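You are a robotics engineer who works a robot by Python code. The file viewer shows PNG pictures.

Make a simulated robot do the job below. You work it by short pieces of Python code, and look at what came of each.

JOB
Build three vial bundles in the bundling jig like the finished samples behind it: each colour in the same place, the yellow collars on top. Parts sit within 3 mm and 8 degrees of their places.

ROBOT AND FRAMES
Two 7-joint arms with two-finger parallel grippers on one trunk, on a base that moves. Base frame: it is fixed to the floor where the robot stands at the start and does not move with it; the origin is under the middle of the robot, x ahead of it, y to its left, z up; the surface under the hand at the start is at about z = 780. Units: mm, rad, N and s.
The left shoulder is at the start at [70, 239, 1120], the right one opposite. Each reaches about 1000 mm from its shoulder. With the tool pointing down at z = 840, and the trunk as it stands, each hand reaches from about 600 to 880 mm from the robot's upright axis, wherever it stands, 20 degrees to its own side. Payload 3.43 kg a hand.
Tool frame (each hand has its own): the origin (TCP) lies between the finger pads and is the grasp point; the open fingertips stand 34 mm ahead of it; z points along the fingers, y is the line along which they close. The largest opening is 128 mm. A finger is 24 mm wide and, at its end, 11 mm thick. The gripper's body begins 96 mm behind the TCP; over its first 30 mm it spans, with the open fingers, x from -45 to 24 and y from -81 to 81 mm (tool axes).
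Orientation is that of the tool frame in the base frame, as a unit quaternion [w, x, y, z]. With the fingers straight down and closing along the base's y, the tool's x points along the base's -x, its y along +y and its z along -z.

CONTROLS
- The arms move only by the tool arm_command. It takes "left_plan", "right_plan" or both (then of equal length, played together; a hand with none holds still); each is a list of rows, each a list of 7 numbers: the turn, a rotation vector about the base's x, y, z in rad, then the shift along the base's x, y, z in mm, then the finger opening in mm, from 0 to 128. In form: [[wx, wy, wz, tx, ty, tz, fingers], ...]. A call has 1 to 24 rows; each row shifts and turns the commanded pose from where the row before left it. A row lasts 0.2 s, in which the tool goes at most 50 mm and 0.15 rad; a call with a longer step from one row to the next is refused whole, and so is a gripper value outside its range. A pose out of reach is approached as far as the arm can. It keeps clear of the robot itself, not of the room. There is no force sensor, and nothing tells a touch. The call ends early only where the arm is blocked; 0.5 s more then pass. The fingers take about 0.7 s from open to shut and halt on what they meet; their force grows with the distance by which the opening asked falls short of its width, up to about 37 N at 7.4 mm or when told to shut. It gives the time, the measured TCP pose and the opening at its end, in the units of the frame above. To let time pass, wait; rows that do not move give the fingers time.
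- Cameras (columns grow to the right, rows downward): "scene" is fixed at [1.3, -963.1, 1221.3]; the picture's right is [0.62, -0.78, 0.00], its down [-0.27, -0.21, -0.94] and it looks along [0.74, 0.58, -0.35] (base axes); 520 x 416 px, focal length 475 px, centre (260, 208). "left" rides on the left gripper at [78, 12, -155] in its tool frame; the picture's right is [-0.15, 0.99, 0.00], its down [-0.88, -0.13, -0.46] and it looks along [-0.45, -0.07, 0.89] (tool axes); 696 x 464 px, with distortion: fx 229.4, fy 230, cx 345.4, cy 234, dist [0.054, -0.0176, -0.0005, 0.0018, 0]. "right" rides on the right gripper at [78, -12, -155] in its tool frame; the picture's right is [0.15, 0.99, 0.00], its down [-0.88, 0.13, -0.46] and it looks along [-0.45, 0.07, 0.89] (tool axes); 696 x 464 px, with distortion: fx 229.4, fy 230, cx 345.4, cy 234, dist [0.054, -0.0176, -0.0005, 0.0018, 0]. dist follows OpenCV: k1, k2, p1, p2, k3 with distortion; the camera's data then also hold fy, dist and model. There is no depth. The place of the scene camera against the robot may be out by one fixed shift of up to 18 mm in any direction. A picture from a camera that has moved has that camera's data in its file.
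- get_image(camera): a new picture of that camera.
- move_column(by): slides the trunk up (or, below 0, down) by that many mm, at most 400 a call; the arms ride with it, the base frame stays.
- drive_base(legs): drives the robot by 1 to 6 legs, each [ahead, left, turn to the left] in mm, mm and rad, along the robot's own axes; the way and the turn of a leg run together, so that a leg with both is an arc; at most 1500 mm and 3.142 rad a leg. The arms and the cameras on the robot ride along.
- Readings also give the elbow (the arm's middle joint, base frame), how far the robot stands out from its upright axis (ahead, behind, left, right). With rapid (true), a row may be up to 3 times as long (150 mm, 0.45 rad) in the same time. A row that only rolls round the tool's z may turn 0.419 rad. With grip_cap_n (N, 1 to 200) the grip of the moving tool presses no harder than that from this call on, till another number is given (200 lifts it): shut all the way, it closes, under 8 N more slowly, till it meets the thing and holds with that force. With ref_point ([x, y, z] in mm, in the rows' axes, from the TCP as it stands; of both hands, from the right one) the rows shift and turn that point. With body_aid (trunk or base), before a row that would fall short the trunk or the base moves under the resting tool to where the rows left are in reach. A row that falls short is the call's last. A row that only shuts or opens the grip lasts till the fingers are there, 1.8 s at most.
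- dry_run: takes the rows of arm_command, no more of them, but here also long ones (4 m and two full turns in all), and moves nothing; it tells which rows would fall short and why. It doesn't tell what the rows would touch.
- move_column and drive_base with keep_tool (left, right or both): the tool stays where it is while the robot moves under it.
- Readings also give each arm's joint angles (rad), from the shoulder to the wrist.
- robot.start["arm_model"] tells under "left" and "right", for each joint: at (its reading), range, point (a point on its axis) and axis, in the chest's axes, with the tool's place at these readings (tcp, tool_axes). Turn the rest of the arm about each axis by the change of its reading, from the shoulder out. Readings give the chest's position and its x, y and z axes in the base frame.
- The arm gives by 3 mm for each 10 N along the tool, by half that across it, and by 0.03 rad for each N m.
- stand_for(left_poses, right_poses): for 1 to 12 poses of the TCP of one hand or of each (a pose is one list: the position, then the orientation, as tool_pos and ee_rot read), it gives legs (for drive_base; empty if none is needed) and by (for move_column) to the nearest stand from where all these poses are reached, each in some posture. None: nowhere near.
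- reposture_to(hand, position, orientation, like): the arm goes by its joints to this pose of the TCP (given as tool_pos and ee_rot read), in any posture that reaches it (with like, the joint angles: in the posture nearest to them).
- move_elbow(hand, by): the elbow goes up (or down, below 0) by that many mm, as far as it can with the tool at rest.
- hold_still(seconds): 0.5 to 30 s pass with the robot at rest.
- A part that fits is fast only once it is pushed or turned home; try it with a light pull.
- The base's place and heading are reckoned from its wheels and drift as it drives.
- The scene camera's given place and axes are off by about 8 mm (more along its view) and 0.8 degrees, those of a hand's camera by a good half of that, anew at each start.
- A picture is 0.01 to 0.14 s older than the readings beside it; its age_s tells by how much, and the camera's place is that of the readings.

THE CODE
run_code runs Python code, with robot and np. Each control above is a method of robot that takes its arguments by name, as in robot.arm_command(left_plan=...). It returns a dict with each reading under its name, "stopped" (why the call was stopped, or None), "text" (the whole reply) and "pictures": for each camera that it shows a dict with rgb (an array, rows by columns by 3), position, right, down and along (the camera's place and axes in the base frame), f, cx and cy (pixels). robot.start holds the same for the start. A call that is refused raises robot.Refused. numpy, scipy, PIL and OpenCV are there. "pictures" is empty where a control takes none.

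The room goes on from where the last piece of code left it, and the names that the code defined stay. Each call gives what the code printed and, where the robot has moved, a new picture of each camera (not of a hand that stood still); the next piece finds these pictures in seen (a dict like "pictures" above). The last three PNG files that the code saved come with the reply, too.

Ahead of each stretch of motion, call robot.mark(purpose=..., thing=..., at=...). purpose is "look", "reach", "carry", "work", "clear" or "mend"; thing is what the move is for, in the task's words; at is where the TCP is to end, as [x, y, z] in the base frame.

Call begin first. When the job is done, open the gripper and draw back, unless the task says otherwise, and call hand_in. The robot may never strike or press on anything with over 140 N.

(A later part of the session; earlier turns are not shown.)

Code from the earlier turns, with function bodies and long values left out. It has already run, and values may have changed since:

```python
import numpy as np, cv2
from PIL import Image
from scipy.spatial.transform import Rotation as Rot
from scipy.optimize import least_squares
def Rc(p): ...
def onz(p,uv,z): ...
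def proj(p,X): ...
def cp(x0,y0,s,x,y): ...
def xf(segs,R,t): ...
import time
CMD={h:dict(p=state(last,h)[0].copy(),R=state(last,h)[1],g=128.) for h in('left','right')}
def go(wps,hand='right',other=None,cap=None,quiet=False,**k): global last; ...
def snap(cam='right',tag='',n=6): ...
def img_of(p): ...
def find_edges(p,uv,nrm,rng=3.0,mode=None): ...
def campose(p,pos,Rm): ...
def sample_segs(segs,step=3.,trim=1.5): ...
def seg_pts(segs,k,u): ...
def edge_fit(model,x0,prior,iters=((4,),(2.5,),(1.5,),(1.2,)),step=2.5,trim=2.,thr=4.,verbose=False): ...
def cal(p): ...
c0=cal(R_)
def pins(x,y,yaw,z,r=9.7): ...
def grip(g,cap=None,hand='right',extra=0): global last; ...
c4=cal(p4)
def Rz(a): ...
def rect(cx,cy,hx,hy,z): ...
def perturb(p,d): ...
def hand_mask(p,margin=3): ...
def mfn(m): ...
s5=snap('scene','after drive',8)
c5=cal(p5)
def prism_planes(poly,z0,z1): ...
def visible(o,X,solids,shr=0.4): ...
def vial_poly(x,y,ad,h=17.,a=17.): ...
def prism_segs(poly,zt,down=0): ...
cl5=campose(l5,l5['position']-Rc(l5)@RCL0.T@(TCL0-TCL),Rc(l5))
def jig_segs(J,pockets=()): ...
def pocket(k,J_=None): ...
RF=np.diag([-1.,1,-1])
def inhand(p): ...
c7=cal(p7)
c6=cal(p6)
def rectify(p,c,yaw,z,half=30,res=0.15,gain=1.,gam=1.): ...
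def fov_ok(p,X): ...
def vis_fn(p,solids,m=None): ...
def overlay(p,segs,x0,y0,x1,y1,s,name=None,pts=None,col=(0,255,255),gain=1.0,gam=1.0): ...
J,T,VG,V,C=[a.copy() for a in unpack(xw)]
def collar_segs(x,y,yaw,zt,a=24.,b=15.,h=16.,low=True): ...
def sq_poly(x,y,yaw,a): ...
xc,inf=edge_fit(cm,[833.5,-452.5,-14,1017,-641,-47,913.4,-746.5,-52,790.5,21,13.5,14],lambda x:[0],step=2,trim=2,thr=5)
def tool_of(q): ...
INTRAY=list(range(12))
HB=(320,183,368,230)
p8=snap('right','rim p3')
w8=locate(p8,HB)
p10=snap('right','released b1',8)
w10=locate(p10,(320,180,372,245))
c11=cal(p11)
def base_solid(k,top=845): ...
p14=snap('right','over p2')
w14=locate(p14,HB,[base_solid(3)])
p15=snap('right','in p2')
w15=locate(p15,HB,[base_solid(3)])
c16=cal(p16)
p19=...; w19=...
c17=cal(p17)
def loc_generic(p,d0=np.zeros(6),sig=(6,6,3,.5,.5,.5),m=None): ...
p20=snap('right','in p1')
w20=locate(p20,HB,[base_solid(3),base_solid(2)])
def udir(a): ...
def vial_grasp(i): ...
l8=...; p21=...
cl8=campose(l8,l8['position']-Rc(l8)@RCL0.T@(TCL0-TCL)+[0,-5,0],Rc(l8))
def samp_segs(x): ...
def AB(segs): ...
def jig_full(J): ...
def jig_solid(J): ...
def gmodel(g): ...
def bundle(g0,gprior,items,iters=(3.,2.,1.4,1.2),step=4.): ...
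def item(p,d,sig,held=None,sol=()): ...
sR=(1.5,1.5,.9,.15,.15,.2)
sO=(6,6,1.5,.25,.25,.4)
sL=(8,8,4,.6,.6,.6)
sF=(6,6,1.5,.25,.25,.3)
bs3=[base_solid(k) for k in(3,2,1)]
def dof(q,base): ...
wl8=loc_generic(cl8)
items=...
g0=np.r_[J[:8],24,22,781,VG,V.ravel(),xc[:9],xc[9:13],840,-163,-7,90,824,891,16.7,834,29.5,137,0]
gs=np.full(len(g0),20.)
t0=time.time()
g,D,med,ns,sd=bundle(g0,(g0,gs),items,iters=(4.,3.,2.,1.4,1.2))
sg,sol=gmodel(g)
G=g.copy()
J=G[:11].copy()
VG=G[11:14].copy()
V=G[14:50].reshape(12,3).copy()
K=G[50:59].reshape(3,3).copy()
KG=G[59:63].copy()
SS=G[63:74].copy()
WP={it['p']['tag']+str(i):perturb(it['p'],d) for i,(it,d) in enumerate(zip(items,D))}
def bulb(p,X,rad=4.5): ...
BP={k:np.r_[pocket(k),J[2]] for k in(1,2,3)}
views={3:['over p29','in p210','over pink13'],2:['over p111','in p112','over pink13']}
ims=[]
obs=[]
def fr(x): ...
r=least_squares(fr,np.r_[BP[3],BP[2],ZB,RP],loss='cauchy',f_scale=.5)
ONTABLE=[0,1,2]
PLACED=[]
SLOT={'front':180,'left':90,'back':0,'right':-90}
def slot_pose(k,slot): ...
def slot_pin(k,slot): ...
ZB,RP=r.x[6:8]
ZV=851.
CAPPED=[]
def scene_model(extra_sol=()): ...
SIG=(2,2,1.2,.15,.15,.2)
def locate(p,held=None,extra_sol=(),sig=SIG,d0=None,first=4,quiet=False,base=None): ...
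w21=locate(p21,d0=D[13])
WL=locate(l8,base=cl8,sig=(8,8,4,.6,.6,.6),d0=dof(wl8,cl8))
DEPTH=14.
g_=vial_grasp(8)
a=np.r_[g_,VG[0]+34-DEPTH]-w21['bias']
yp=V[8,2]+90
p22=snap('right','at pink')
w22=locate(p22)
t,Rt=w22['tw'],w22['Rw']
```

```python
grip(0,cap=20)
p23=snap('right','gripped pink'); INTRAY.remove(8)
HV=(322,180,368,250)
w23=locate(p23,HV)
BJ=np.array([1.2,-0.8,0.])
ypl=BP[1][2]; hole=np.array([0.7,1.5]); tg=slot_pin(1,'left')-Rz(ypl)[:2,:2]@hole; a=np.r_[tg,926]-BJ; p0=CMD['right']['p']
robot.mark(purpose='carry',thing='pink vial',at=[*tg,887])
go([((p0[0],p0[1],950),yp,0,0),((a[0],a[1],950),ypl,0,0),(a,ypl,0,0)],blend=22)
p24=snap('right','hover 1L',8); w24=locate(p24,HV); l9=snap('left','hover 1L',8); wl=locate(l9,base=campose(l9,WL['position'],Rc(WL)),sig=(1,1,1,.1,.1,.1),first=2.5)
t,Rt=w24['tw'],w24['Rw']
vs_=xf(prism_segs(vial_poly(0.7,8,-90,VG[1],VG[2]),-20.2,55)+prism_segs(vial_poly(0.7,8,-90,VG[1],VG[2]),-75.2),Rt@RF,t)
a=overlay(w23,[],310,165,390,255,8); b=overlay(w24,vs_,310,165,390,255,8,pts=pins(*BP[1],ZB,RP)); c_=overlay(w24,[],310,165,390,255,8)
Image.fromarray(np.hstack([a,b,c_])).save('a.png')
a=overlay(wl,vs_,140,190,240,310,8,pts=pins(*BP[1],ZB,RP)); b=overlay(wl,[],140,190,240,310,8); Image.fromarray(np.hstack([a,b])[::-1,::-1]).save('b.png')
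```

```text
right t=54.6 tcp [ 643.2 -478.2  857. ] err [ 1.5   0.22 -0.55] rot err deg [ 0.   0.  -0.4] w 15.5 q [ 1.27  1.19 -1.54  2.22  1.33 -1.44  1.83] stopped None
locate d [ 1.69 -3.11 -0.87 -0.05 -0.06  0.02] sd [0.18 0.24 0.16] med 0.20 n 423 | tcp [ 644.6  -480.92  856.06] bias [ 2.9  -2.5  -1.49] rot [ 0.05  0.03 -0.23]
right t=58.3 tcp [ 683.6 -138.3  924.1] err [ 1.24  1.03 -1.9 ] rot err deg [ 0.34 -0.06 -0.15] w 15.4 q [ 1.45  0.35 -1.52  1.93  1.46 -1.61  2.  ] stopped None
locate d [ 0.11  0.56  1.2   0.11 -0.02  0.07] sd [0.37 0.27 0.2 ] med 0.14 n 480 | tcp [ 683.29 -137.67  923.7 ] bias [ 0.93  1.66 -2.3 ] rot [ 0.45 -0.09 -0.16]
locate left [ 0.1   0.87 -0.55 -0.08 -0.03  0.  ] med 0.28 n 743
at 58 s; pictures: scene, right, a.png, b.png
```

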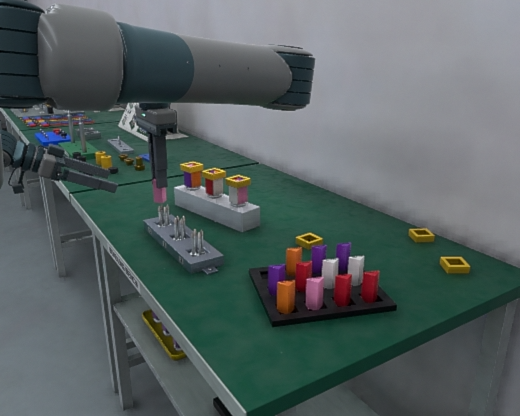

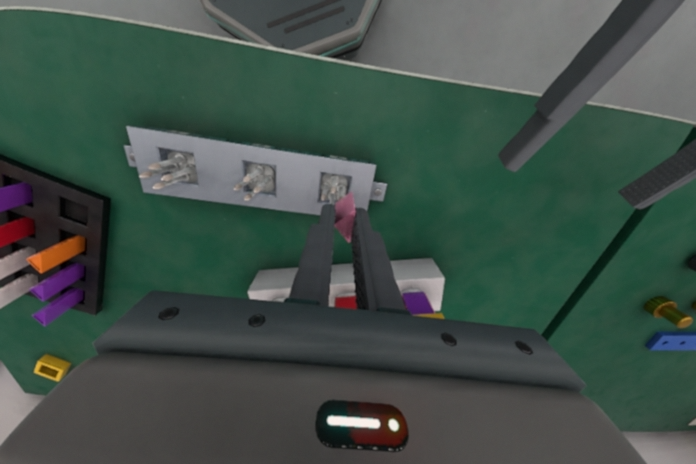

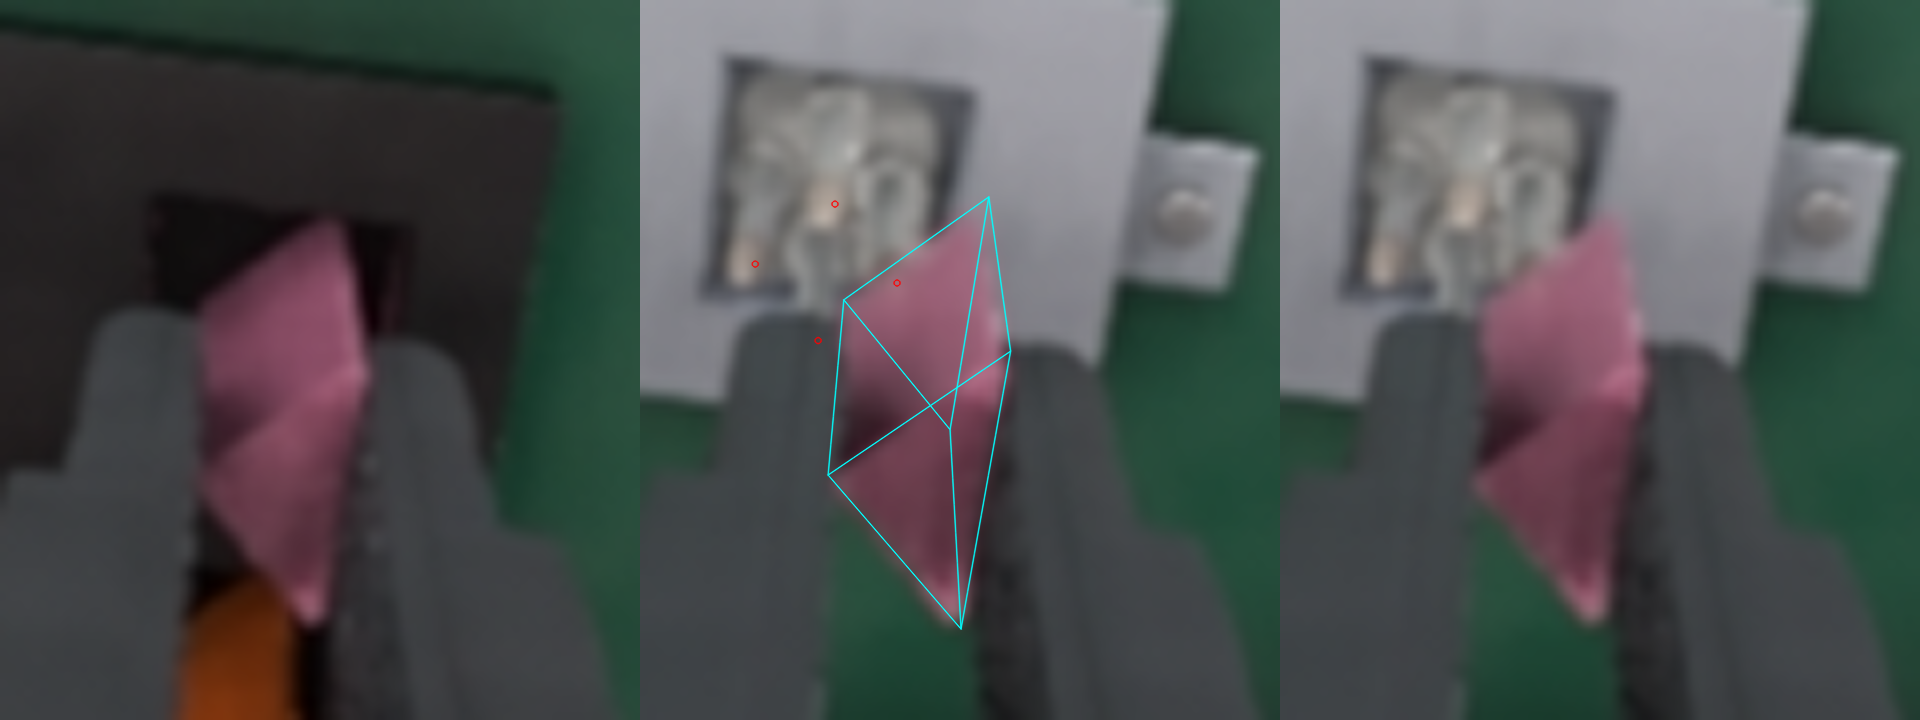

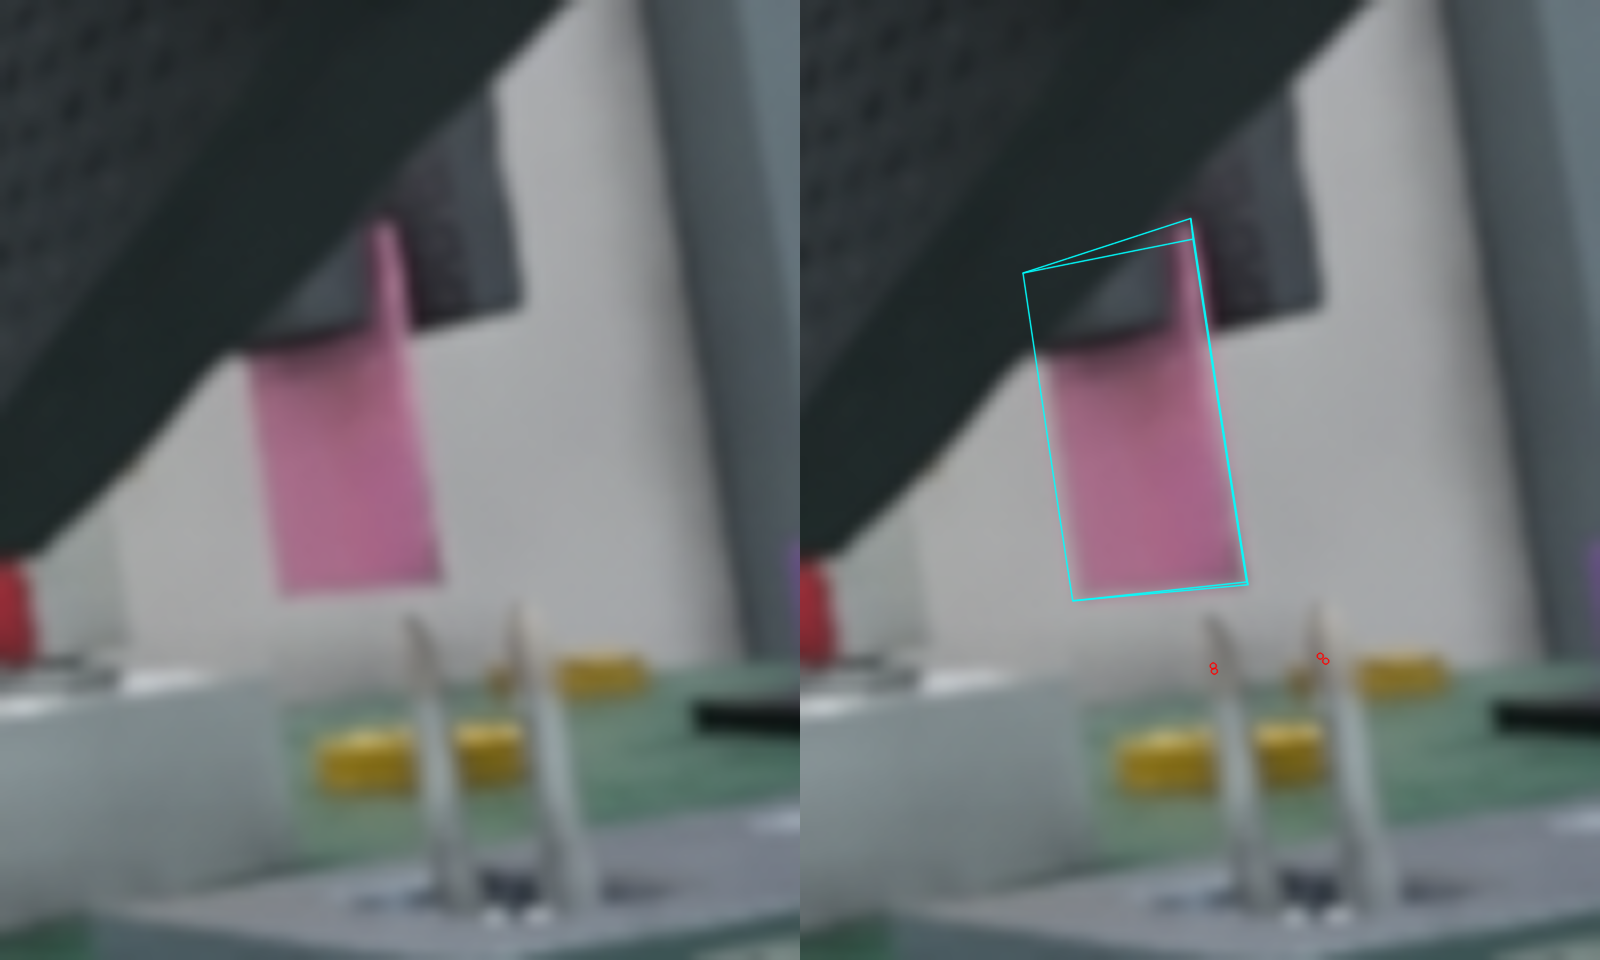

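```python
VL=55.; HOLE=6.5
def held_frame(x,side):
    """x: (x,y of the flat face, top z, yaw, pitch, roll) in the hand-up frame; side=+1 flat face on +y. returns R,t of vial (origin top of flat face middle, x towards apex)"""
    Rv=Rot.from_rotvec(np.radians([x[5],x[4],0])).as_matrix()@Rz(-90*side+x[3])
    piv=np.array([x[0],x[1],-27.]); return Rv,piv+Rv@[0,0,x[2]+27]
def held_segs(x,side):
    Rv,tv=held_frame(x,side); P3=vial_poly(0,0,0,VG[1],VG[2]); cen=P3.mean(0)
    sg=prism_segs(P3,0)+prism_segs(P3,-VL)[:2]
    Pr=np.array([[0.6,14.9],[15.9,0],[0.6,-14.9]])
    sg+=[(np.r_[p,-1.],np.r_[p,-VL+1]) for p in Pr]
    N,d=prism_planes(P3,-VL,0); return xf(sg,Rv,tv),((N@Rv.T),d+(N@Rv.T)@tv)
def fit_held(p,side,x0,show=False):
    q=inhand(p); m=hand_mask(p,0); w=p['w']
    x0=np.array(x0,float)
    def f(x):
        sg,so=held_segs(x,side); o=q['position']; fm=mfn(m)
        return [(q,sg,lambda uv,X:(fm(uv,X)|(X[:,2]>-30))&visible(o,X,[so]+[prism_planes([(-12,s*w/2),(12,s*w/2),(12,s*(w/2+11)),(-12,s*(w/2+11))],-34,90) for s in(-1,1)],0.9))]
    x,inf=edge_fit(f,x0,lambda x:(x-x0)/np.array([1.5,.4,.6,.7,.8,.4]),iters=((2,),(1.4,),(1.2,)),step=1.5,trim=2.5,thr=3)
    if show: print('held',x,'sd',inf['sd'],inf['rms'],inf['n'])
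    return x
def hole_world(w,x,side,dz=-VL):
    Rv,tv=held_frame(x,side); return w['tw']+w['Rw']@RF@(tv+Rv@[HOLE,0,dz])
xh=fit_held(p23,1,[0.7,7.6,-20.5,0,0,0],True); xh=fit_held(p24,1,[0.7,7.6,-20.5,0,0,0],True)
def fit_base(k,views,slots=None):
    obs=[]
    for p,js in views:
        P4=pins(*BP[k],ZB,RP)
        for j in js:
            u,cs=bulb(p,P4[j],3.8)
            if u is not None: obs.append((p,j,u,cs))
    b0=BP[k].copy()
    r=least_squares(lambda b:np.r_[np.concatenate([(proj(p,pins(*b,ZB,RP)[j])-u)/.3 for p,j,u,cs in obs]),(b-b0)/[2,2,1.0]],b0,loss='soft_l1')
    print('base',k,r.x,'change',r.x-b0,'res px',(r.fun[:-3]*.3).round(1),'contrast',[round(o[3],2) for o in obs]); return r.x
BP[1]=fit_base(1,[(w24,(2,3))]); b3=fit_base(3,[(w24,(0,1,2,3))]); b2=fit_base(2,[(w24,(0,1,2,3))])
hw=hole_world(w24,xh,1); print('hole',hw,'pin',slot_pin(1,'left'),'err',hw[:2]-slot_pin(1,'left'),'top',hole_world(w24,xh,1,0))
t,Rt=w24['tw'],w24['Rw']; vs_=xf(held_segs(xh,1)[0],Rt@RF,t)
a=overlay(w24,vs_,310,165,390,255,8,pts=pins(*BP[1],ZB,RP)); b=overlay(wl,vs_,140,200,240,290,8,pts=pins(*BP[1],ZB,RP))[::-1,::-1]
Image.fromarray(np.hstack([a,b])).save('a.png')
```

```text
held [  1.11   7.89 -20.06  -0.96   0.06   0.01] sd [0.27 0.08 0.54 0.36 0.27 0.19] [0.27] [94]
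held [  1.38   7.86 -20.11  -0.47  -0.21   0.28] sd [0.27 0.08 0.55 0.39 0.36 0.25] [0.31] [83]
base 1 [ 680.72 -148.95  -20.37] change [-0.68 -0.78 -0.49] res px [ 0.  -0.3  0.   0.4] contrast [np.float32(0.09), np.float32(0.16)]
base 3 [ 621.86 -317.03  -19.98] change [-0.01  0.22 -0.25] res px [-0.3  0.4  0.2 -0.2  0.  -0.2 -0.   0.2] contrast [np.float32(0.15), np.float32(0.13), np.float32(0.15), np.float32(0.18)]
base 2 [ 651.21 -234.12  -19.6 ] change [-0.14  0.15  0.08] res px [ 0.1 -0.   0.1  0.3 -0.2 -0.1  0.  -0.1] contrast [np.float32(0.18), np.float32(0.13), np.float32(0.12), np.float32(0.14)]
hole [ 685.37 -136.1   848.58] pin [ 684.13 -139.77] err [1.24 3.67] top [ 685.   -136.72  903.58]
at 58 s; pictures: a.png
```

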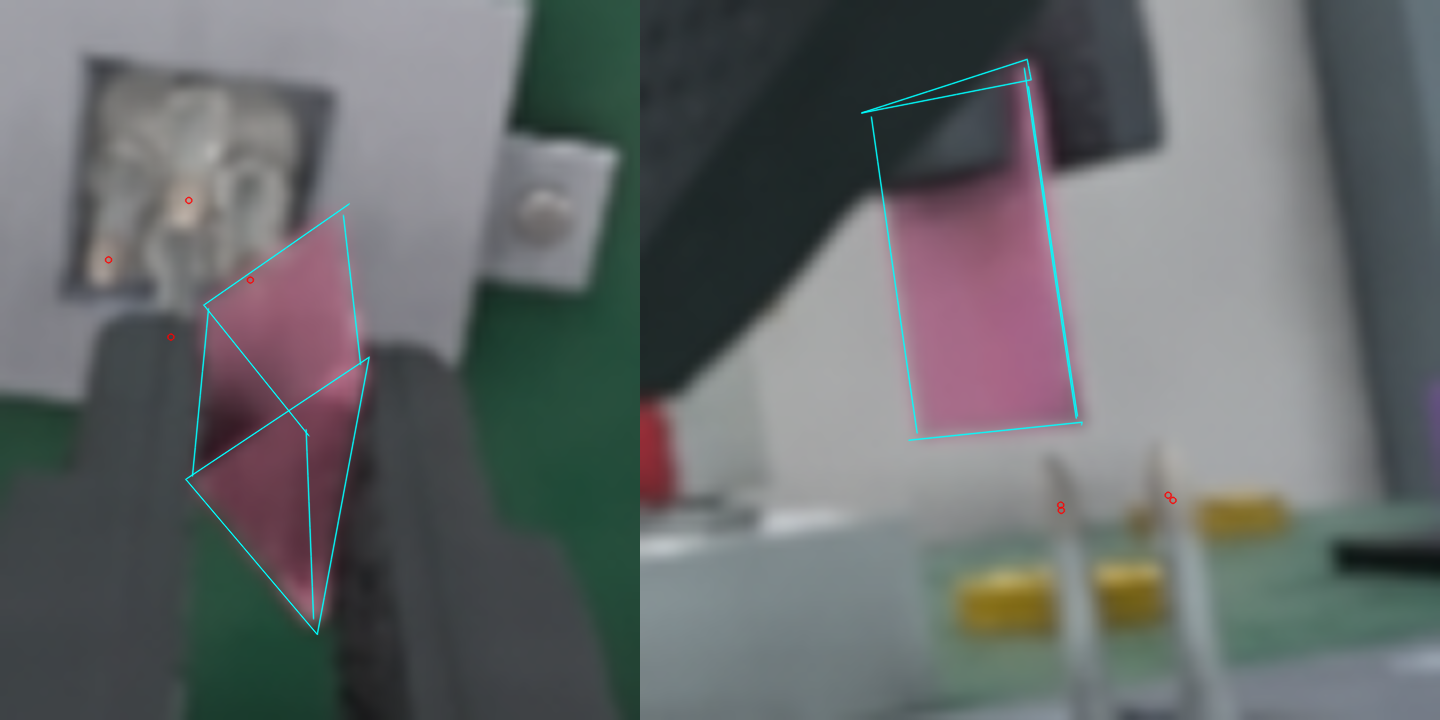

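```python
p0=CMD['right']['p'].copy()
go([(p0+[-1.1,-3.5,-3.],BP[1][2],0,0)],v=10)
p25=snap('right','over pin 1L'); w25=locate(p25,HV,d0=w24['d']); xh=fit_held(p25,1,xh,True)
hw=hole_world(w25,xh,1); print('hole',hw,'err',hw[:2]-slot_pin(1,'left'))
```

```text
right t=59.0 tcp [ 683.4 -140.5  920.8] err [ 2.14  2.33 -2.2 ] rot err deg [ 0.05 -0.36 -0.36] w 15.4 q [ 1.45  0.35 -1.52  1.94  1.45 -1.62  2.02] stopped None
locate d [-0.14  0.37  0.99 -0.02 -0.09  0.1 ] sd [0.36 0.26 0.2 ] med 0.15 n 470 | tcp [ 682.2  -141.46  920.92] bias [ 0.94  1.37 -2.08] rot [-0.01 -0.32 -0.18]
held [  1.3    7.88 -19.97  -0.6    0.03   0.76] sd [0.27 0.08 0.54 0.36 0.33 0.23] [0.16] [84]
hole [ 684.46 -140.01  845.87] err [ 0.33 -0.24]
at 59 s; pictures: scene, right
```

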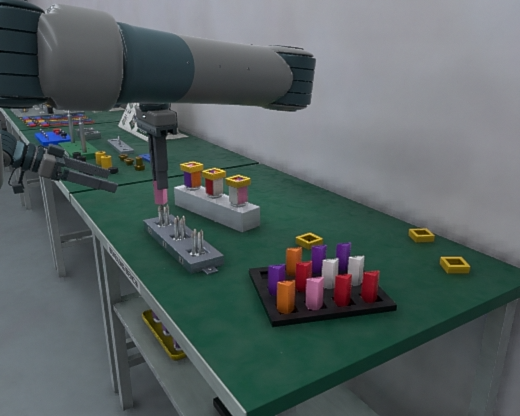

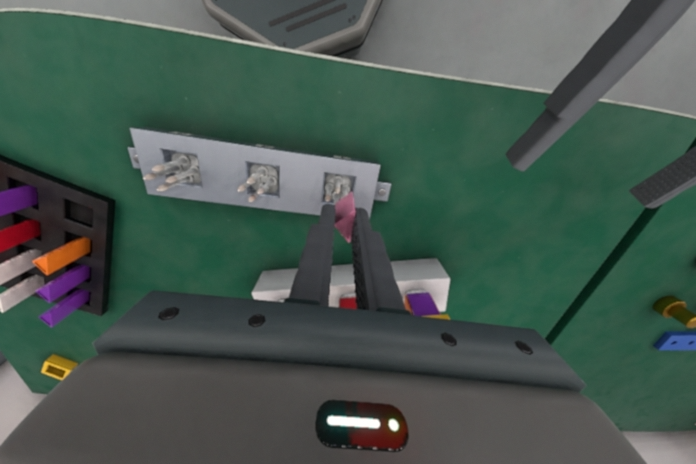

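```python
p0=CMD['right']['p'].copy()
go([(p0+[-0.2,0.1,-13.],BP[1][2],0,0)],v=5)
p26=snap('right','entering 1L'); w26=locate(p26,HV,d0=w25['d']); xh2=fit_held(p26,1,xh,True)
hw=hole_world(w26,xh2,1); print('hole',hw,'err',hw[:2]-slot_pin(1,'left'))
WL=wl
def leftpic(tag='',n=6):
    l=snap('left',tag,n); return campose(l,WL['position'],Rc(WL))
wl=leftpic(); t,Rt=w26['tw'],w26['Rw']; vs_=xf(held_segs(xh,1)[0],Rt@RF,t)
a=overlay(w26,vs_,310,165,390,255,8,pts=pins(*BP[1],ZB,RP)); b=overlay(wl,vs_,140,190,240,280,8,pts=pins(*BP[1],ZB,RP))[::-1,::-1]
Image.fromarray(np.hstack([a,b])).save('a.png')
```

```text
right t=60.0 tcp [ 681.7 -141.5  909.3] err [ 0.64  1.23 -0.7 ] rot err deg [ 0.07 -0.25 -0.36] w 15.4 q [ 1.43  0.35 -1.54  1.94  1.43 -1.61  2.02] stopped None
locate d [-0.16  0.08  0.39  0.02 -0.04  0.04] sd [0.35 0.27 0.19] med 0.15 n 428 | tcp [ 681.2  -142.23  909.27] bias [ 0.13  0.5  -0.73] rot [-0.01 -0.29 -0.17]
held [  1.3    7.82 -19.91  -0.6   -0.32   0.13] sd [0.27 0.08 0.55 0.37 0.34 0.21] [0.27] [84]
hole [ 683.48 -141.43  834.36] err [-0.65 -1.67]
at 60 s; pictures: scene, right, a.png
```

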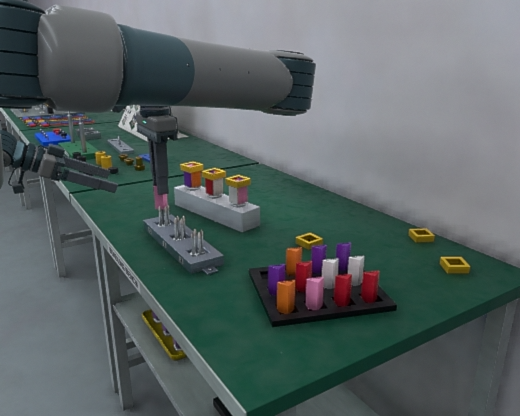

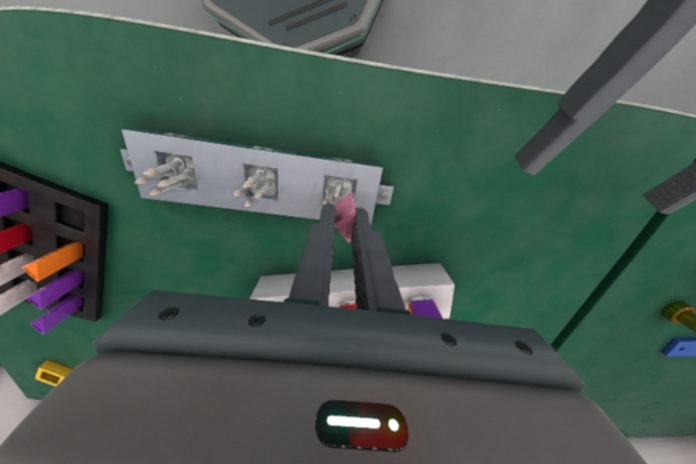

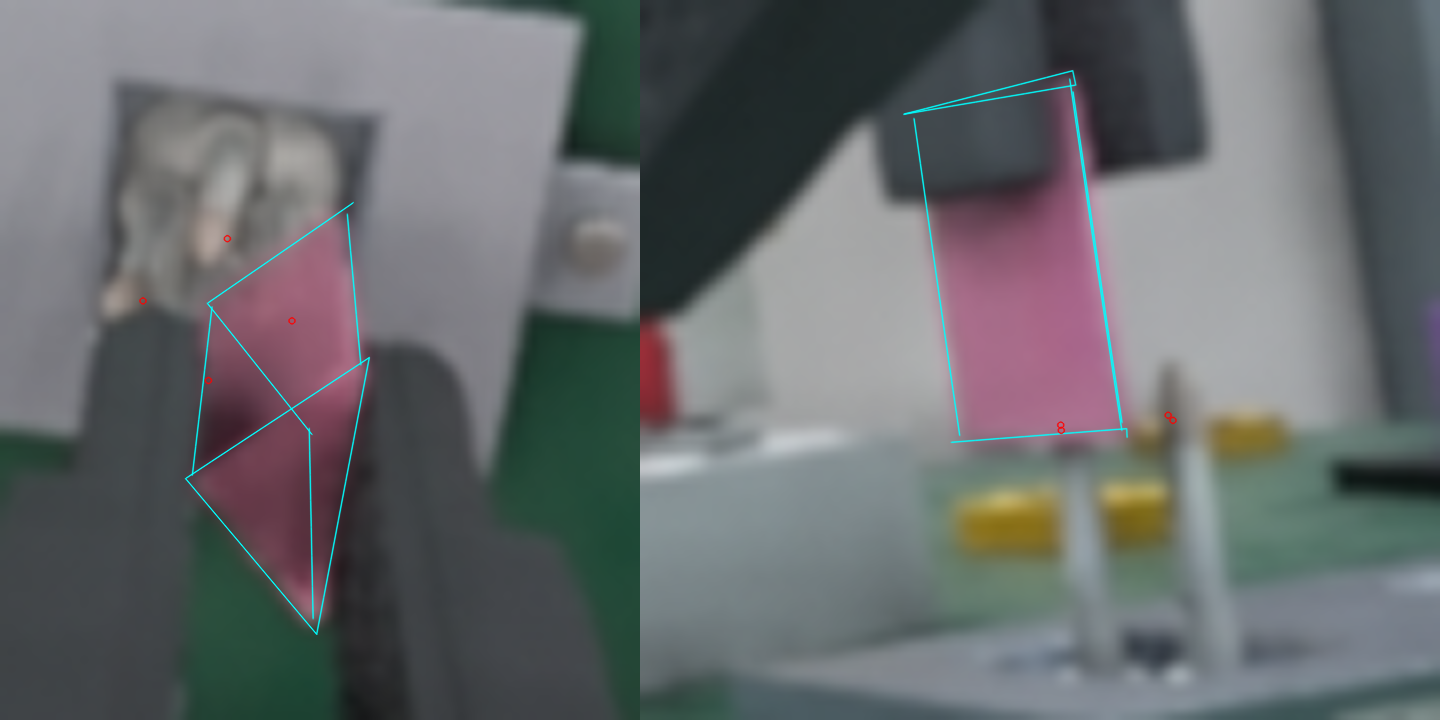

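```python
HOLE=7.0
p0=CMD['right']['p'].copy()
go([(p0+[0.5,1.2,-8.],BP[1][2],0,0),(p0+[0.5,1.2,-29.],BP[1][2],0,0)],v=8,blend=3)
p27=snap('right','down 1L'); w27=locate(p27,HV,d0=w26['d']); xh2=fit_held(p27,1,xh,True)
hw=hole_world(w27,xh2,1); print('hole',hw,'err',hw[:2]-slot_pin(1,'left'))
wl=leftpic(); t,Rt=w27['tw'],w27['Rw']; vs_=xf(held_segs(xh,1)[0],Rt@RF,t)
a=overlay(w27,vs_,310,165,390,255,8,pts=pins(*BP[1],ZB,RP)); b=overlay(wl,vs_,140,180,240,270,8,pts=pins(*BP[1],ZB,RP))[::-1,::-1]
Image.fromarray(np.hstack([a,b])).save('a.png')
```

```text
right t=61.2 tcp [ 682.7 -140.6  881.4] err [1.14 0.93 0.4 ] rot err deg [ 0.05 -0.36 -0.36] w 15.4 q [ 1.39  0.35 -1.56  1.92  1.38 -1.58  2.  ] stopped None
locate d [-0.21 -0.4  -0.62 -0.02 -0.07  0.02] sd [0.32 0.25 0.19] med 0.15 n 358 | tcp [ 682.62 -141.5   881.25] bias [1.06 0.03 0.25] rot [-0.   -0.35 -0.16]
held [  1.18   7.71 -19.76  -0.41  -0.23  -0.03] sd [0.27 0.08 0.55 0.38 0.32 0.19] [0.31] [84]
hole [ 684.56 -141.33  806.5 ] err [ 0.43 -1.56]
at 61 s; pictures: scene, right, a.png
```

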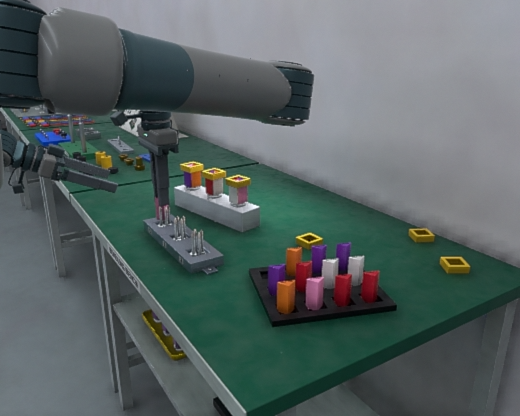

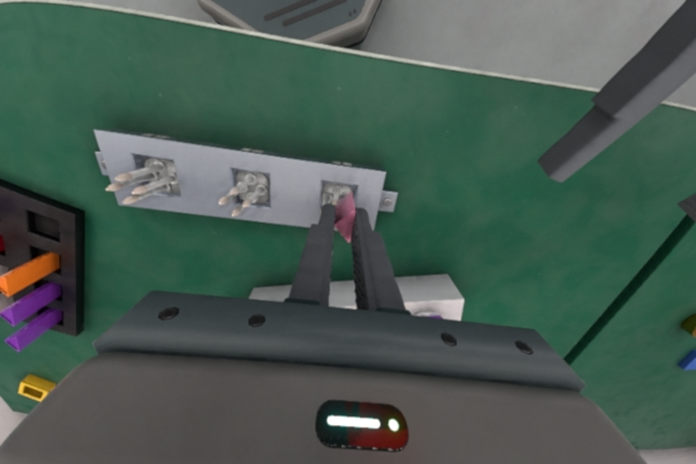

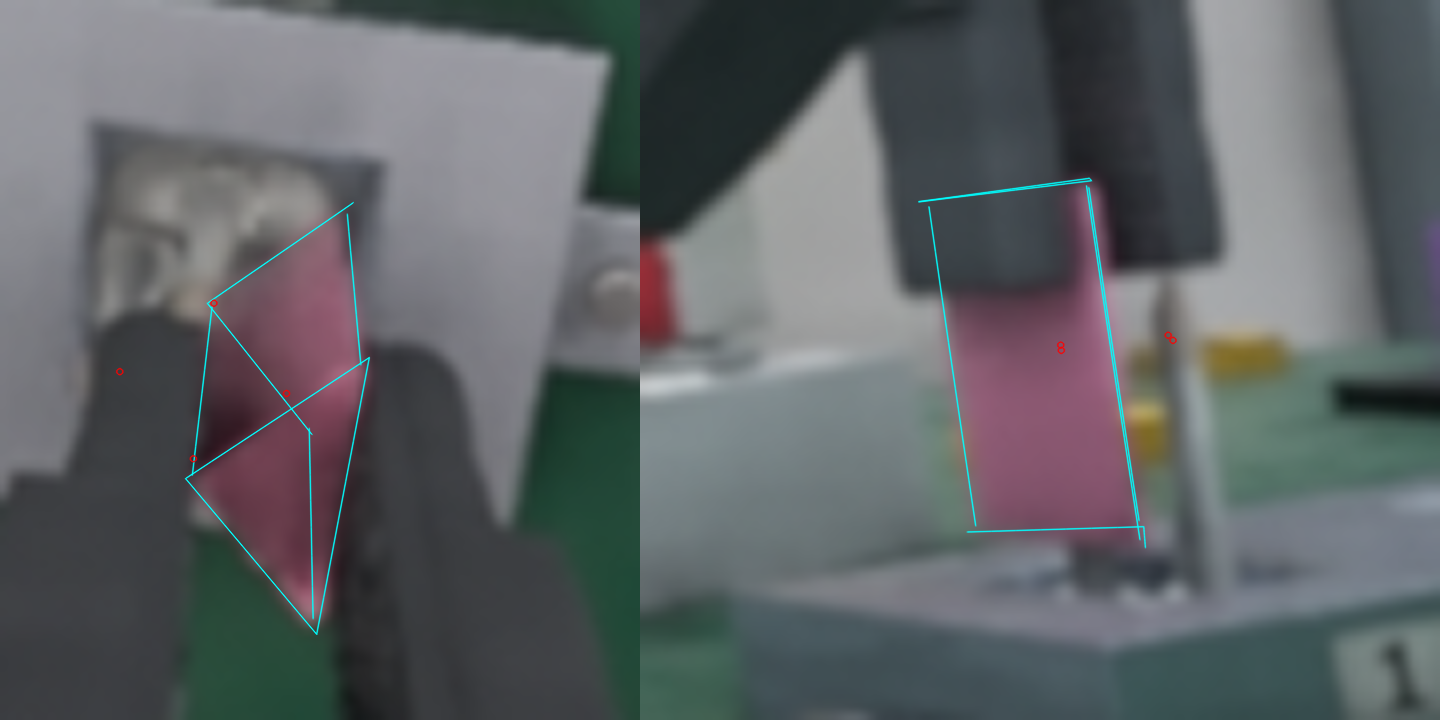

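```python
robot.mark(purpose='clear',thing='pink vial',at=list(CMD['right']['p']))
grip(26)
p28=snap('right','released 1L'); w28=locate(p28,HV,d0=w27['d']); wl=leftpic()
PLACED.append((1,'left',8))
def seated_segs(k,slot,top=None):
    P3=vial_poly(*slot_pose(k,slot),VG[1],VG[2]); top=ZV if top is None else top
    return prism_segs(P3,top,VL)
vs_=seated_segs(1,'left')
a=overlay(w28,vs_,310,165,390,255,8,pts=pins(*BP[1],ZB,RP)); b=overlay(wl,vs_,140,180,240,270,8,pts=pins(*BP[1],ZB,RP))[::-1,::-1]
Image.fromarray(np.hstack([a,b])).save('a.png')
```

```text
right t=61.8 tcp [ 682.  -141.4  880.9] err [ 0.44  0.13 -0.1 ] rot err deg [ 0.05 -0.36 -0.36] w 25.6 q [ 1.39  0.35 -1.56  1.92  1.38 -1.58  2.  ] stopped None
locate d [ 0.13  1.29 -0.21  0.08 -0.15  0.14] sd [0.34 0.27 0.19] med 0.15 n 337 | tcp [ 682.67 -141.23  879.92] bias [ 1.11  0.3  -1.08] rot [-0.   -0.32 -0.19]
at 62 s; pictures: scene, right, a.png
```

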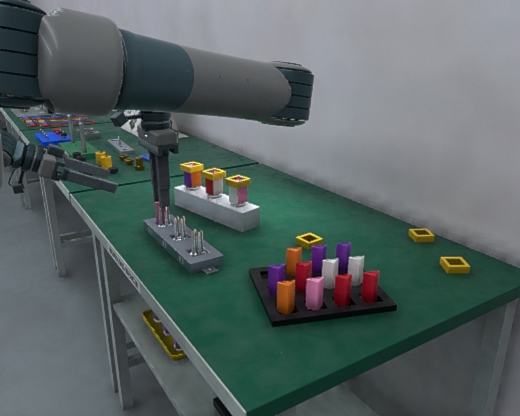

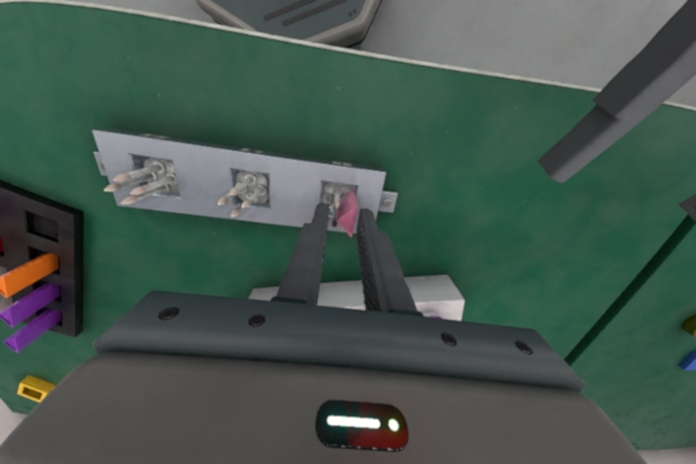

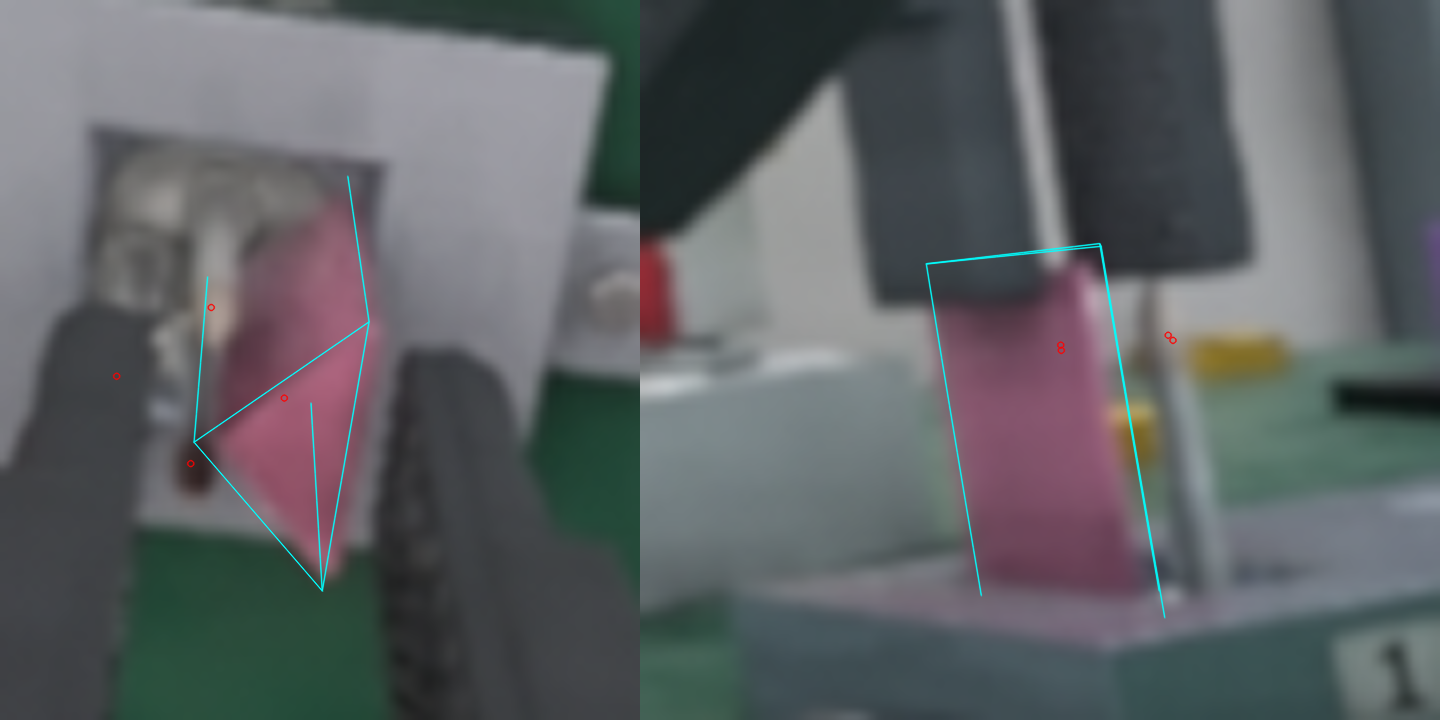

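```python
p0=CMD['right']['p'].copy()
robot.mark(purpose='clear',thing='pink vial',at=[p0[0],p0[1],905])
go([((p0[0],p0[1],905),BP[1][2],0,38)],v=30)
p29=snap('right','above 1L',8); w29=locate(p29,None,d0=w28['d']); wl=leftpic(n=10)
b1=fit_base(1,[(w29,(0,2,3))])
def fit_seated(k,slot,views,x0=None,show=True):
    def sg_(x):
        Rv=Rot.from_rotvec(np.radians([x[4],x[5],0])).as_matrix()@Rz(x[3]); tv=np.array(x[:3])
        P3=vial_poly(0,0,0,VG[1],VG[2]); Pr=np.array([[0.6,14.9],[15.9,0],[0.6,-14.9]])
        sg=prism_segs(P3,0)+[(np.r_[p,-1.],np.r_[p,-47]) for p in Pr]; N,d=prism_planes(P3,-VL,0)
        return xf(sg,Rv,tv),((N@Rv.T),d+(N@Rv.T)@tv)
    ms=[hand_mask(p,1) for p in views]
    def f(x):
        sg,so=sg_(x); return [(p,sg,(lambda p,m:lambda uv,X:mfn(m)(uv,X)&visible(p['position'],X,[so],.9))(p,m)) for p,m in zip(views,ms)]
    sp=slot_pose(k,slot); x0=np.r_[sp[:2],849,sp[2],0,0] if x0 is None else x0
    x,inf=edge_fit(f,x0,lambda x:(x-x0)/[3,3,3,5,2,2],iters=((3,),(2,),(1.3,)),step=1.5,trim=2.5,thr=3)
    if show: print('seated',x,'sd',inf['sd'],inf['rms'],inf['n'])
    return x,sg_(x)[0]
BP[1]=b1
x,vs_=fit_seated(1,'left',[w29,wl]); print('flat face from base centre (u,v)',Rz(-b1[2])[:2,:2]@(x[:2]-b1[:2]))
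a=overlay(w29,vs_,310,160,380,230,10,pts=pins(*BP[1],ZB,RP)); b=overlay(wl,vs_+list(zip(pins(*BP[1],795,RP),pins(*BP[1],843,RP))),150,180,220,250,10,pts=pins(*BP[1],ZB,RP))[::-1,::-1]
Image.fromarray(np.hstack([a,b])).save('a.png')
Image.fromarray(np.hstack([overlay(w29,[],310,160,380,230,10),overlay(wl,[],150,180,220,250,10)[::-1,::-1]])).save('b.png')
```

```text
right t=62.7 tcp [ 682.1 -141.2  906.1] err [0.54 0.33 1.1 ] rot err deg [-0.04 -0.23 -0.36] w 37.5 q [ 1.42  0.35 -1.55  1.93  1.43 -1.6   2.01] stopped None
locate d [ 0.54 -1.3  -0.53  0.05 -0.09  0.03] sd [0.37 0.29 0.2 ] med 0.16 n 407 | tcp [ 682.19 -141.29  905.22] bias [0.63 0.24 0.22] rot [-0.06 -0.25 -0.18]
base 1 [ 682.34 -143.53  -20.1 ] change [1.63 5.42 0.27] res px [ -0.7   4.7  -0.1 -11.5   5.   -0. ] contrast [np.float32(0.22), np.float32(0.09), np.float32(0.16)]
seated [ 688.25 -132.35  848.1   247.33    2.72    1.37] sd [0.12 0.1  0.11 0.33 0.28 0.31] [0.33, 0.26] [98, 109]
flat face from base centre (u,v) [ 1.71 12.53]
at 63 s; pictures: scene, right, a.png, b.png
```

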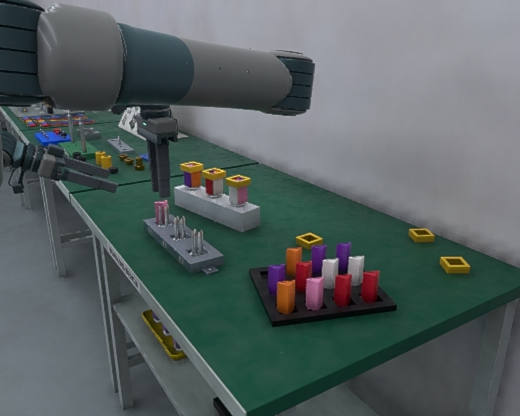

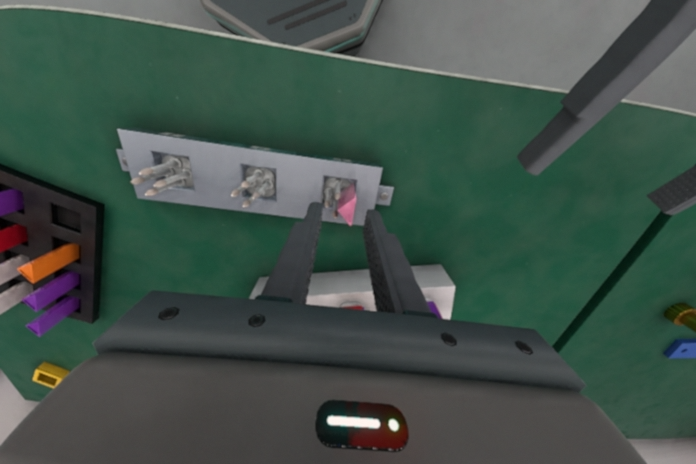

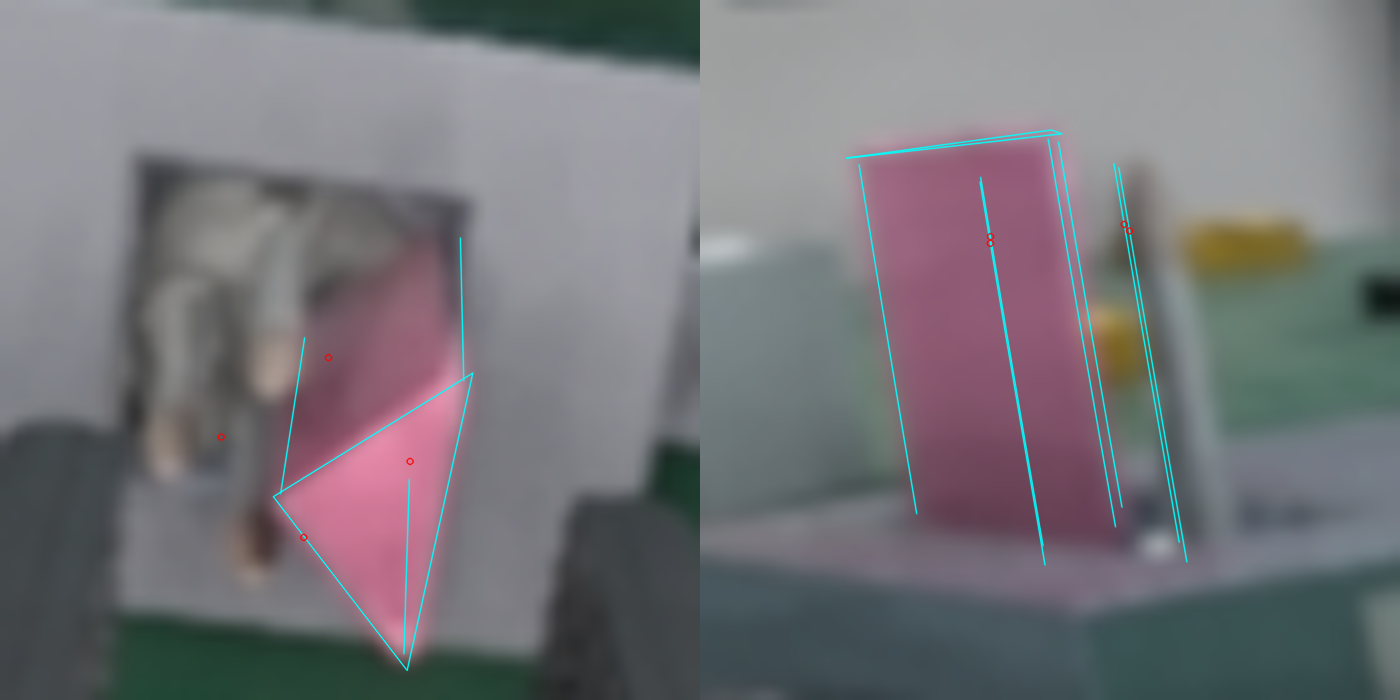

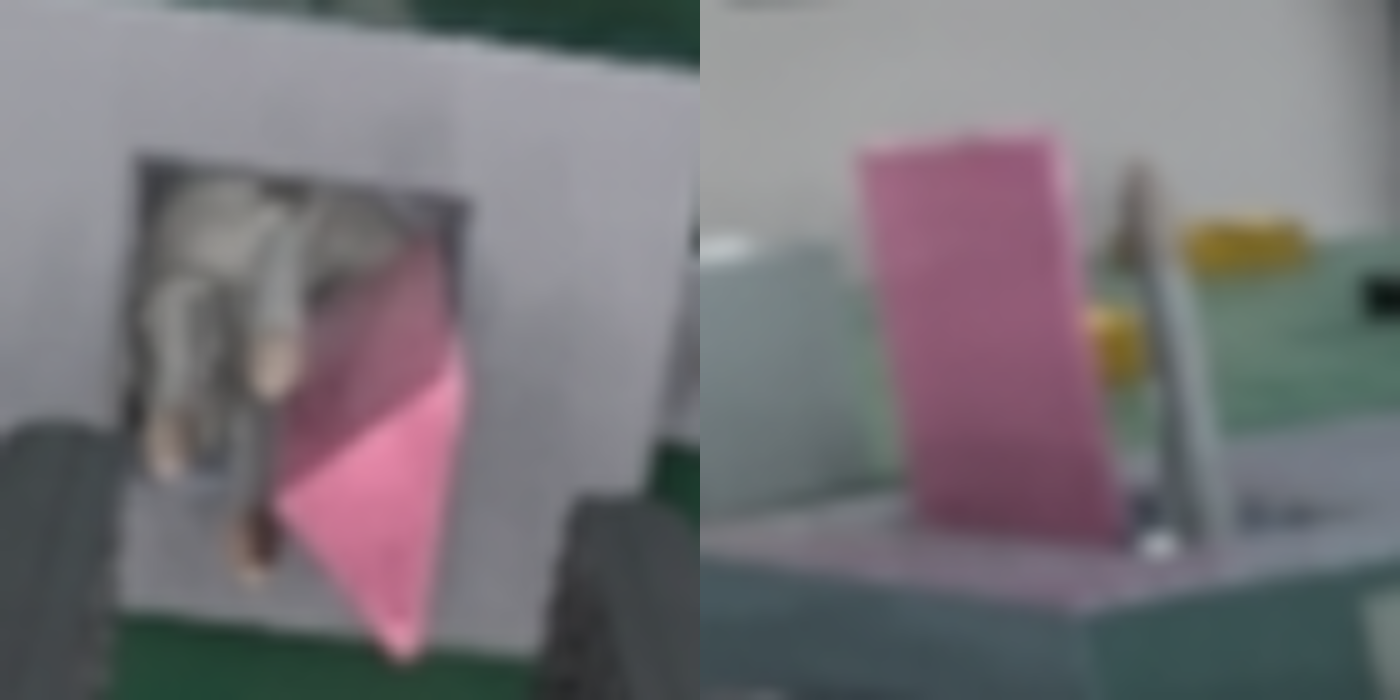

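```python
def bulb(p,X,rad=4.5):
    im=img_of(p); uv=proj(p,X)
    for it in range(5):
        r_=max(np.linalg.norm(proj(p,X+Rc(p)[:,a]*rad)-proj(p,X)) for a in(0,1))
        Lz=proj(p,X+[0,0,7.])-proj(p,X); h=int(r_+np.linalg.norm(Lz))+2
        x0,y0=int(round(uv[0]))-h,int(round(uv[1]))-h
        if x0<0 or y0<0 or x0+2*h>=im.shape[1] or y0+2*h>=im.shape[0]: return None,0
        w=im[y0:y0+2*h+1,x0:x0+2*h+1]; gx,gy=np.meshgrid(np.arange(2*h+1)+x0,np.arange(2*h+1)+y0); I=w.mean(2)+10
        rg=(w[...,0]-w[...,1])/I; gb=(w[...,1]-w[...,2])/I
        ch=np.minimum(rg,1.6*gb+0.02)*2; ch[rg>0.3]=0
        dd=np.stack([gx-uv[0],gy-uv[1]],-1); s=np.clip(dd@Lz/(Lz@Lz+1e-6),-1,1); dist_=np.linalg.norm(dd-s[...,None]*Lz,axis=2)
        msk=dist_<r_; top=np.percentile(ch[msk],92); bg=max(np.percentile(ch[msk],15),0)
        wt=np.clip(ch-(bg+.5*(top-bg)),0,.3*(top-bg))*msk
        if wt.sum()<=0: return None,0
        uv=np.array([(wt*gx).sum(),(wt*gy).sum()])/wt.sum()
    return uv,float(top-bg)
X=onz(w29,[cp(310,160,10,*u) for u in [(255,542),(272,365),(168,440)]],ZB); print(X)
BP[1]=np.r_[(X[0,:2]+X[1,:2])/2,-20.]; print(BP[1])
BP[1]=fit_base(1,[(w29,(0,2,3))]); fit_base(2,[(w29,(0,1,2,3))]); fit_base(3,[(w29,(0,1,2,3))])
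print('flat face from base centre (u,v)',Rz(-BP[1][2])[:2,:2]@(x[:2]-BP[1][:2]),'pocket',pocket(1))
Rv=Rot.from_rotvec(np.radians([x[4],x[5],0])).as_matrix(); print('at mid height',Rz(-BP[1][2])[:2,:2]@((x[:3]+Rv@[0,0,-27])[:2]-BP[1][:2]))
```

```text
[[ 691.01 -151.97  835.2 ]
 [ 672.73 -145.87  835.2 ]
 [ 678.18 -158.09  835.2 ]]
[ 681.87 -148.92  -20.  ]
base 1 [ 681.86 -149.42  -20.18] change [-0.01 -0.51 -0.18] res px [ 0.1 -0.6  0.4 -0.  -0.8  0.9] contrast [0.15, 0.16, 0.17]
base 2 [ 651.35 -234.17  -19.42] change [0.   0.1  0.27] res px [-0.   0.   0.2  0.4 -0.2 -0.2  0.1 -0.1] contrast [0.16, 0.12, 0.15, 0.16]
base 3 [ 621.96 -317.5   -19.81] change [ 0.08 -0.26 -0.09] res px [-0.3  0.3  1.  -0.8  0.1 -0.1 -0.2  0.2] contrast [0.19, 0.16, 0.17, 0.17]
flat face from base centre (u,v) [ 0.11 18.23] pocket [ 681.4  -148.17]
at mid height [-0.94 19.21]
at 63 s; pictures: none, as the robot has not moved
```

```python
sv=[WP['over b215'],WP['at b216'],WP['over pink13'],w22,WP['in p112'],WP['after drive2']]; sm_=[hand_mask(p) for p in sv]
def sm2(x):
    sg=[];sol=[]; rf,hw,zb=x[:3]
    for k in(-1,0,1):
        c=SS[:2]+Rz(SS[2])[:2,:2]@[0,k*SS[3]]
        for o in SS[2]+np.arange(4)*90:
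            u=udir(o); v=udir(o+90); a,b=c+rf*u+hw*v,c+rf*u-hw*v
            sg+=[(np.r_[a,zb+1],np.r_[a,876]),(np.r_[b,zb+1],np.r_[b,876]),(np.r_[a,zb],np.r_[b,zb])]
            sol.append(prism_planes([a,b,c+(rf-hw)*u],zb,890))
        sol.append(prism_planes(sq_poly(*c,SS[2],22),878,894))
    return sg,sol
def f(x):
    sg,sol=sm2(x); return [(p,sg,vis_fn(p,sol,m)) for p,m in zip(sv,sm_)]
for x0 in ([18,14.9,835.5],[16.5,15.5,835.5]):
    x,inf=edge_fit(f,x0,lambda x:[0],iters=((2,),(1.4,),(1.2,)),step=2,trim=2,thr=5); print(x,inf['sd'],inf['rms'],inf['n'])
sg,sol=sm2([18,14.9,835.5])
a=overlay(sv[1],sg,590,230,696,350,8); b=overlay(sv[1],[],590,230,696,350,8)
Image.fromarray(np.hstack([a,b])).save('a.png')
a=rectify(WP['after drive1'],SS[:2]+Rz(SS[2])[:2,:2]@[0,-SS[3]],SS[2],889,half=28,res=0.08); b=rectify(sv[0],SS[:2]+Rz(SS[2])[:2,:2]@[0,-SS[3]],SS[2],889,half=28,res=0.08)
Image.fromarray(np.hstack([a,b])).save('b.png')
```

```text
[ 16.68  15.34 834.5 ] [0.02 0.03 0.06] [0.25, 0.25, 0.16, 0.23, 0.31, 0.29] [239, 199, 111, 72, 30, 417]
[ 16.7   15.37 836.45] [0.02 0.03 0.04] [0.17, 0.21, 0.16, 0.14, 0.15, 0.25] [254, 216, 107, 67, 35, 400]
at 63 s; pictures: a.png, b.png
```

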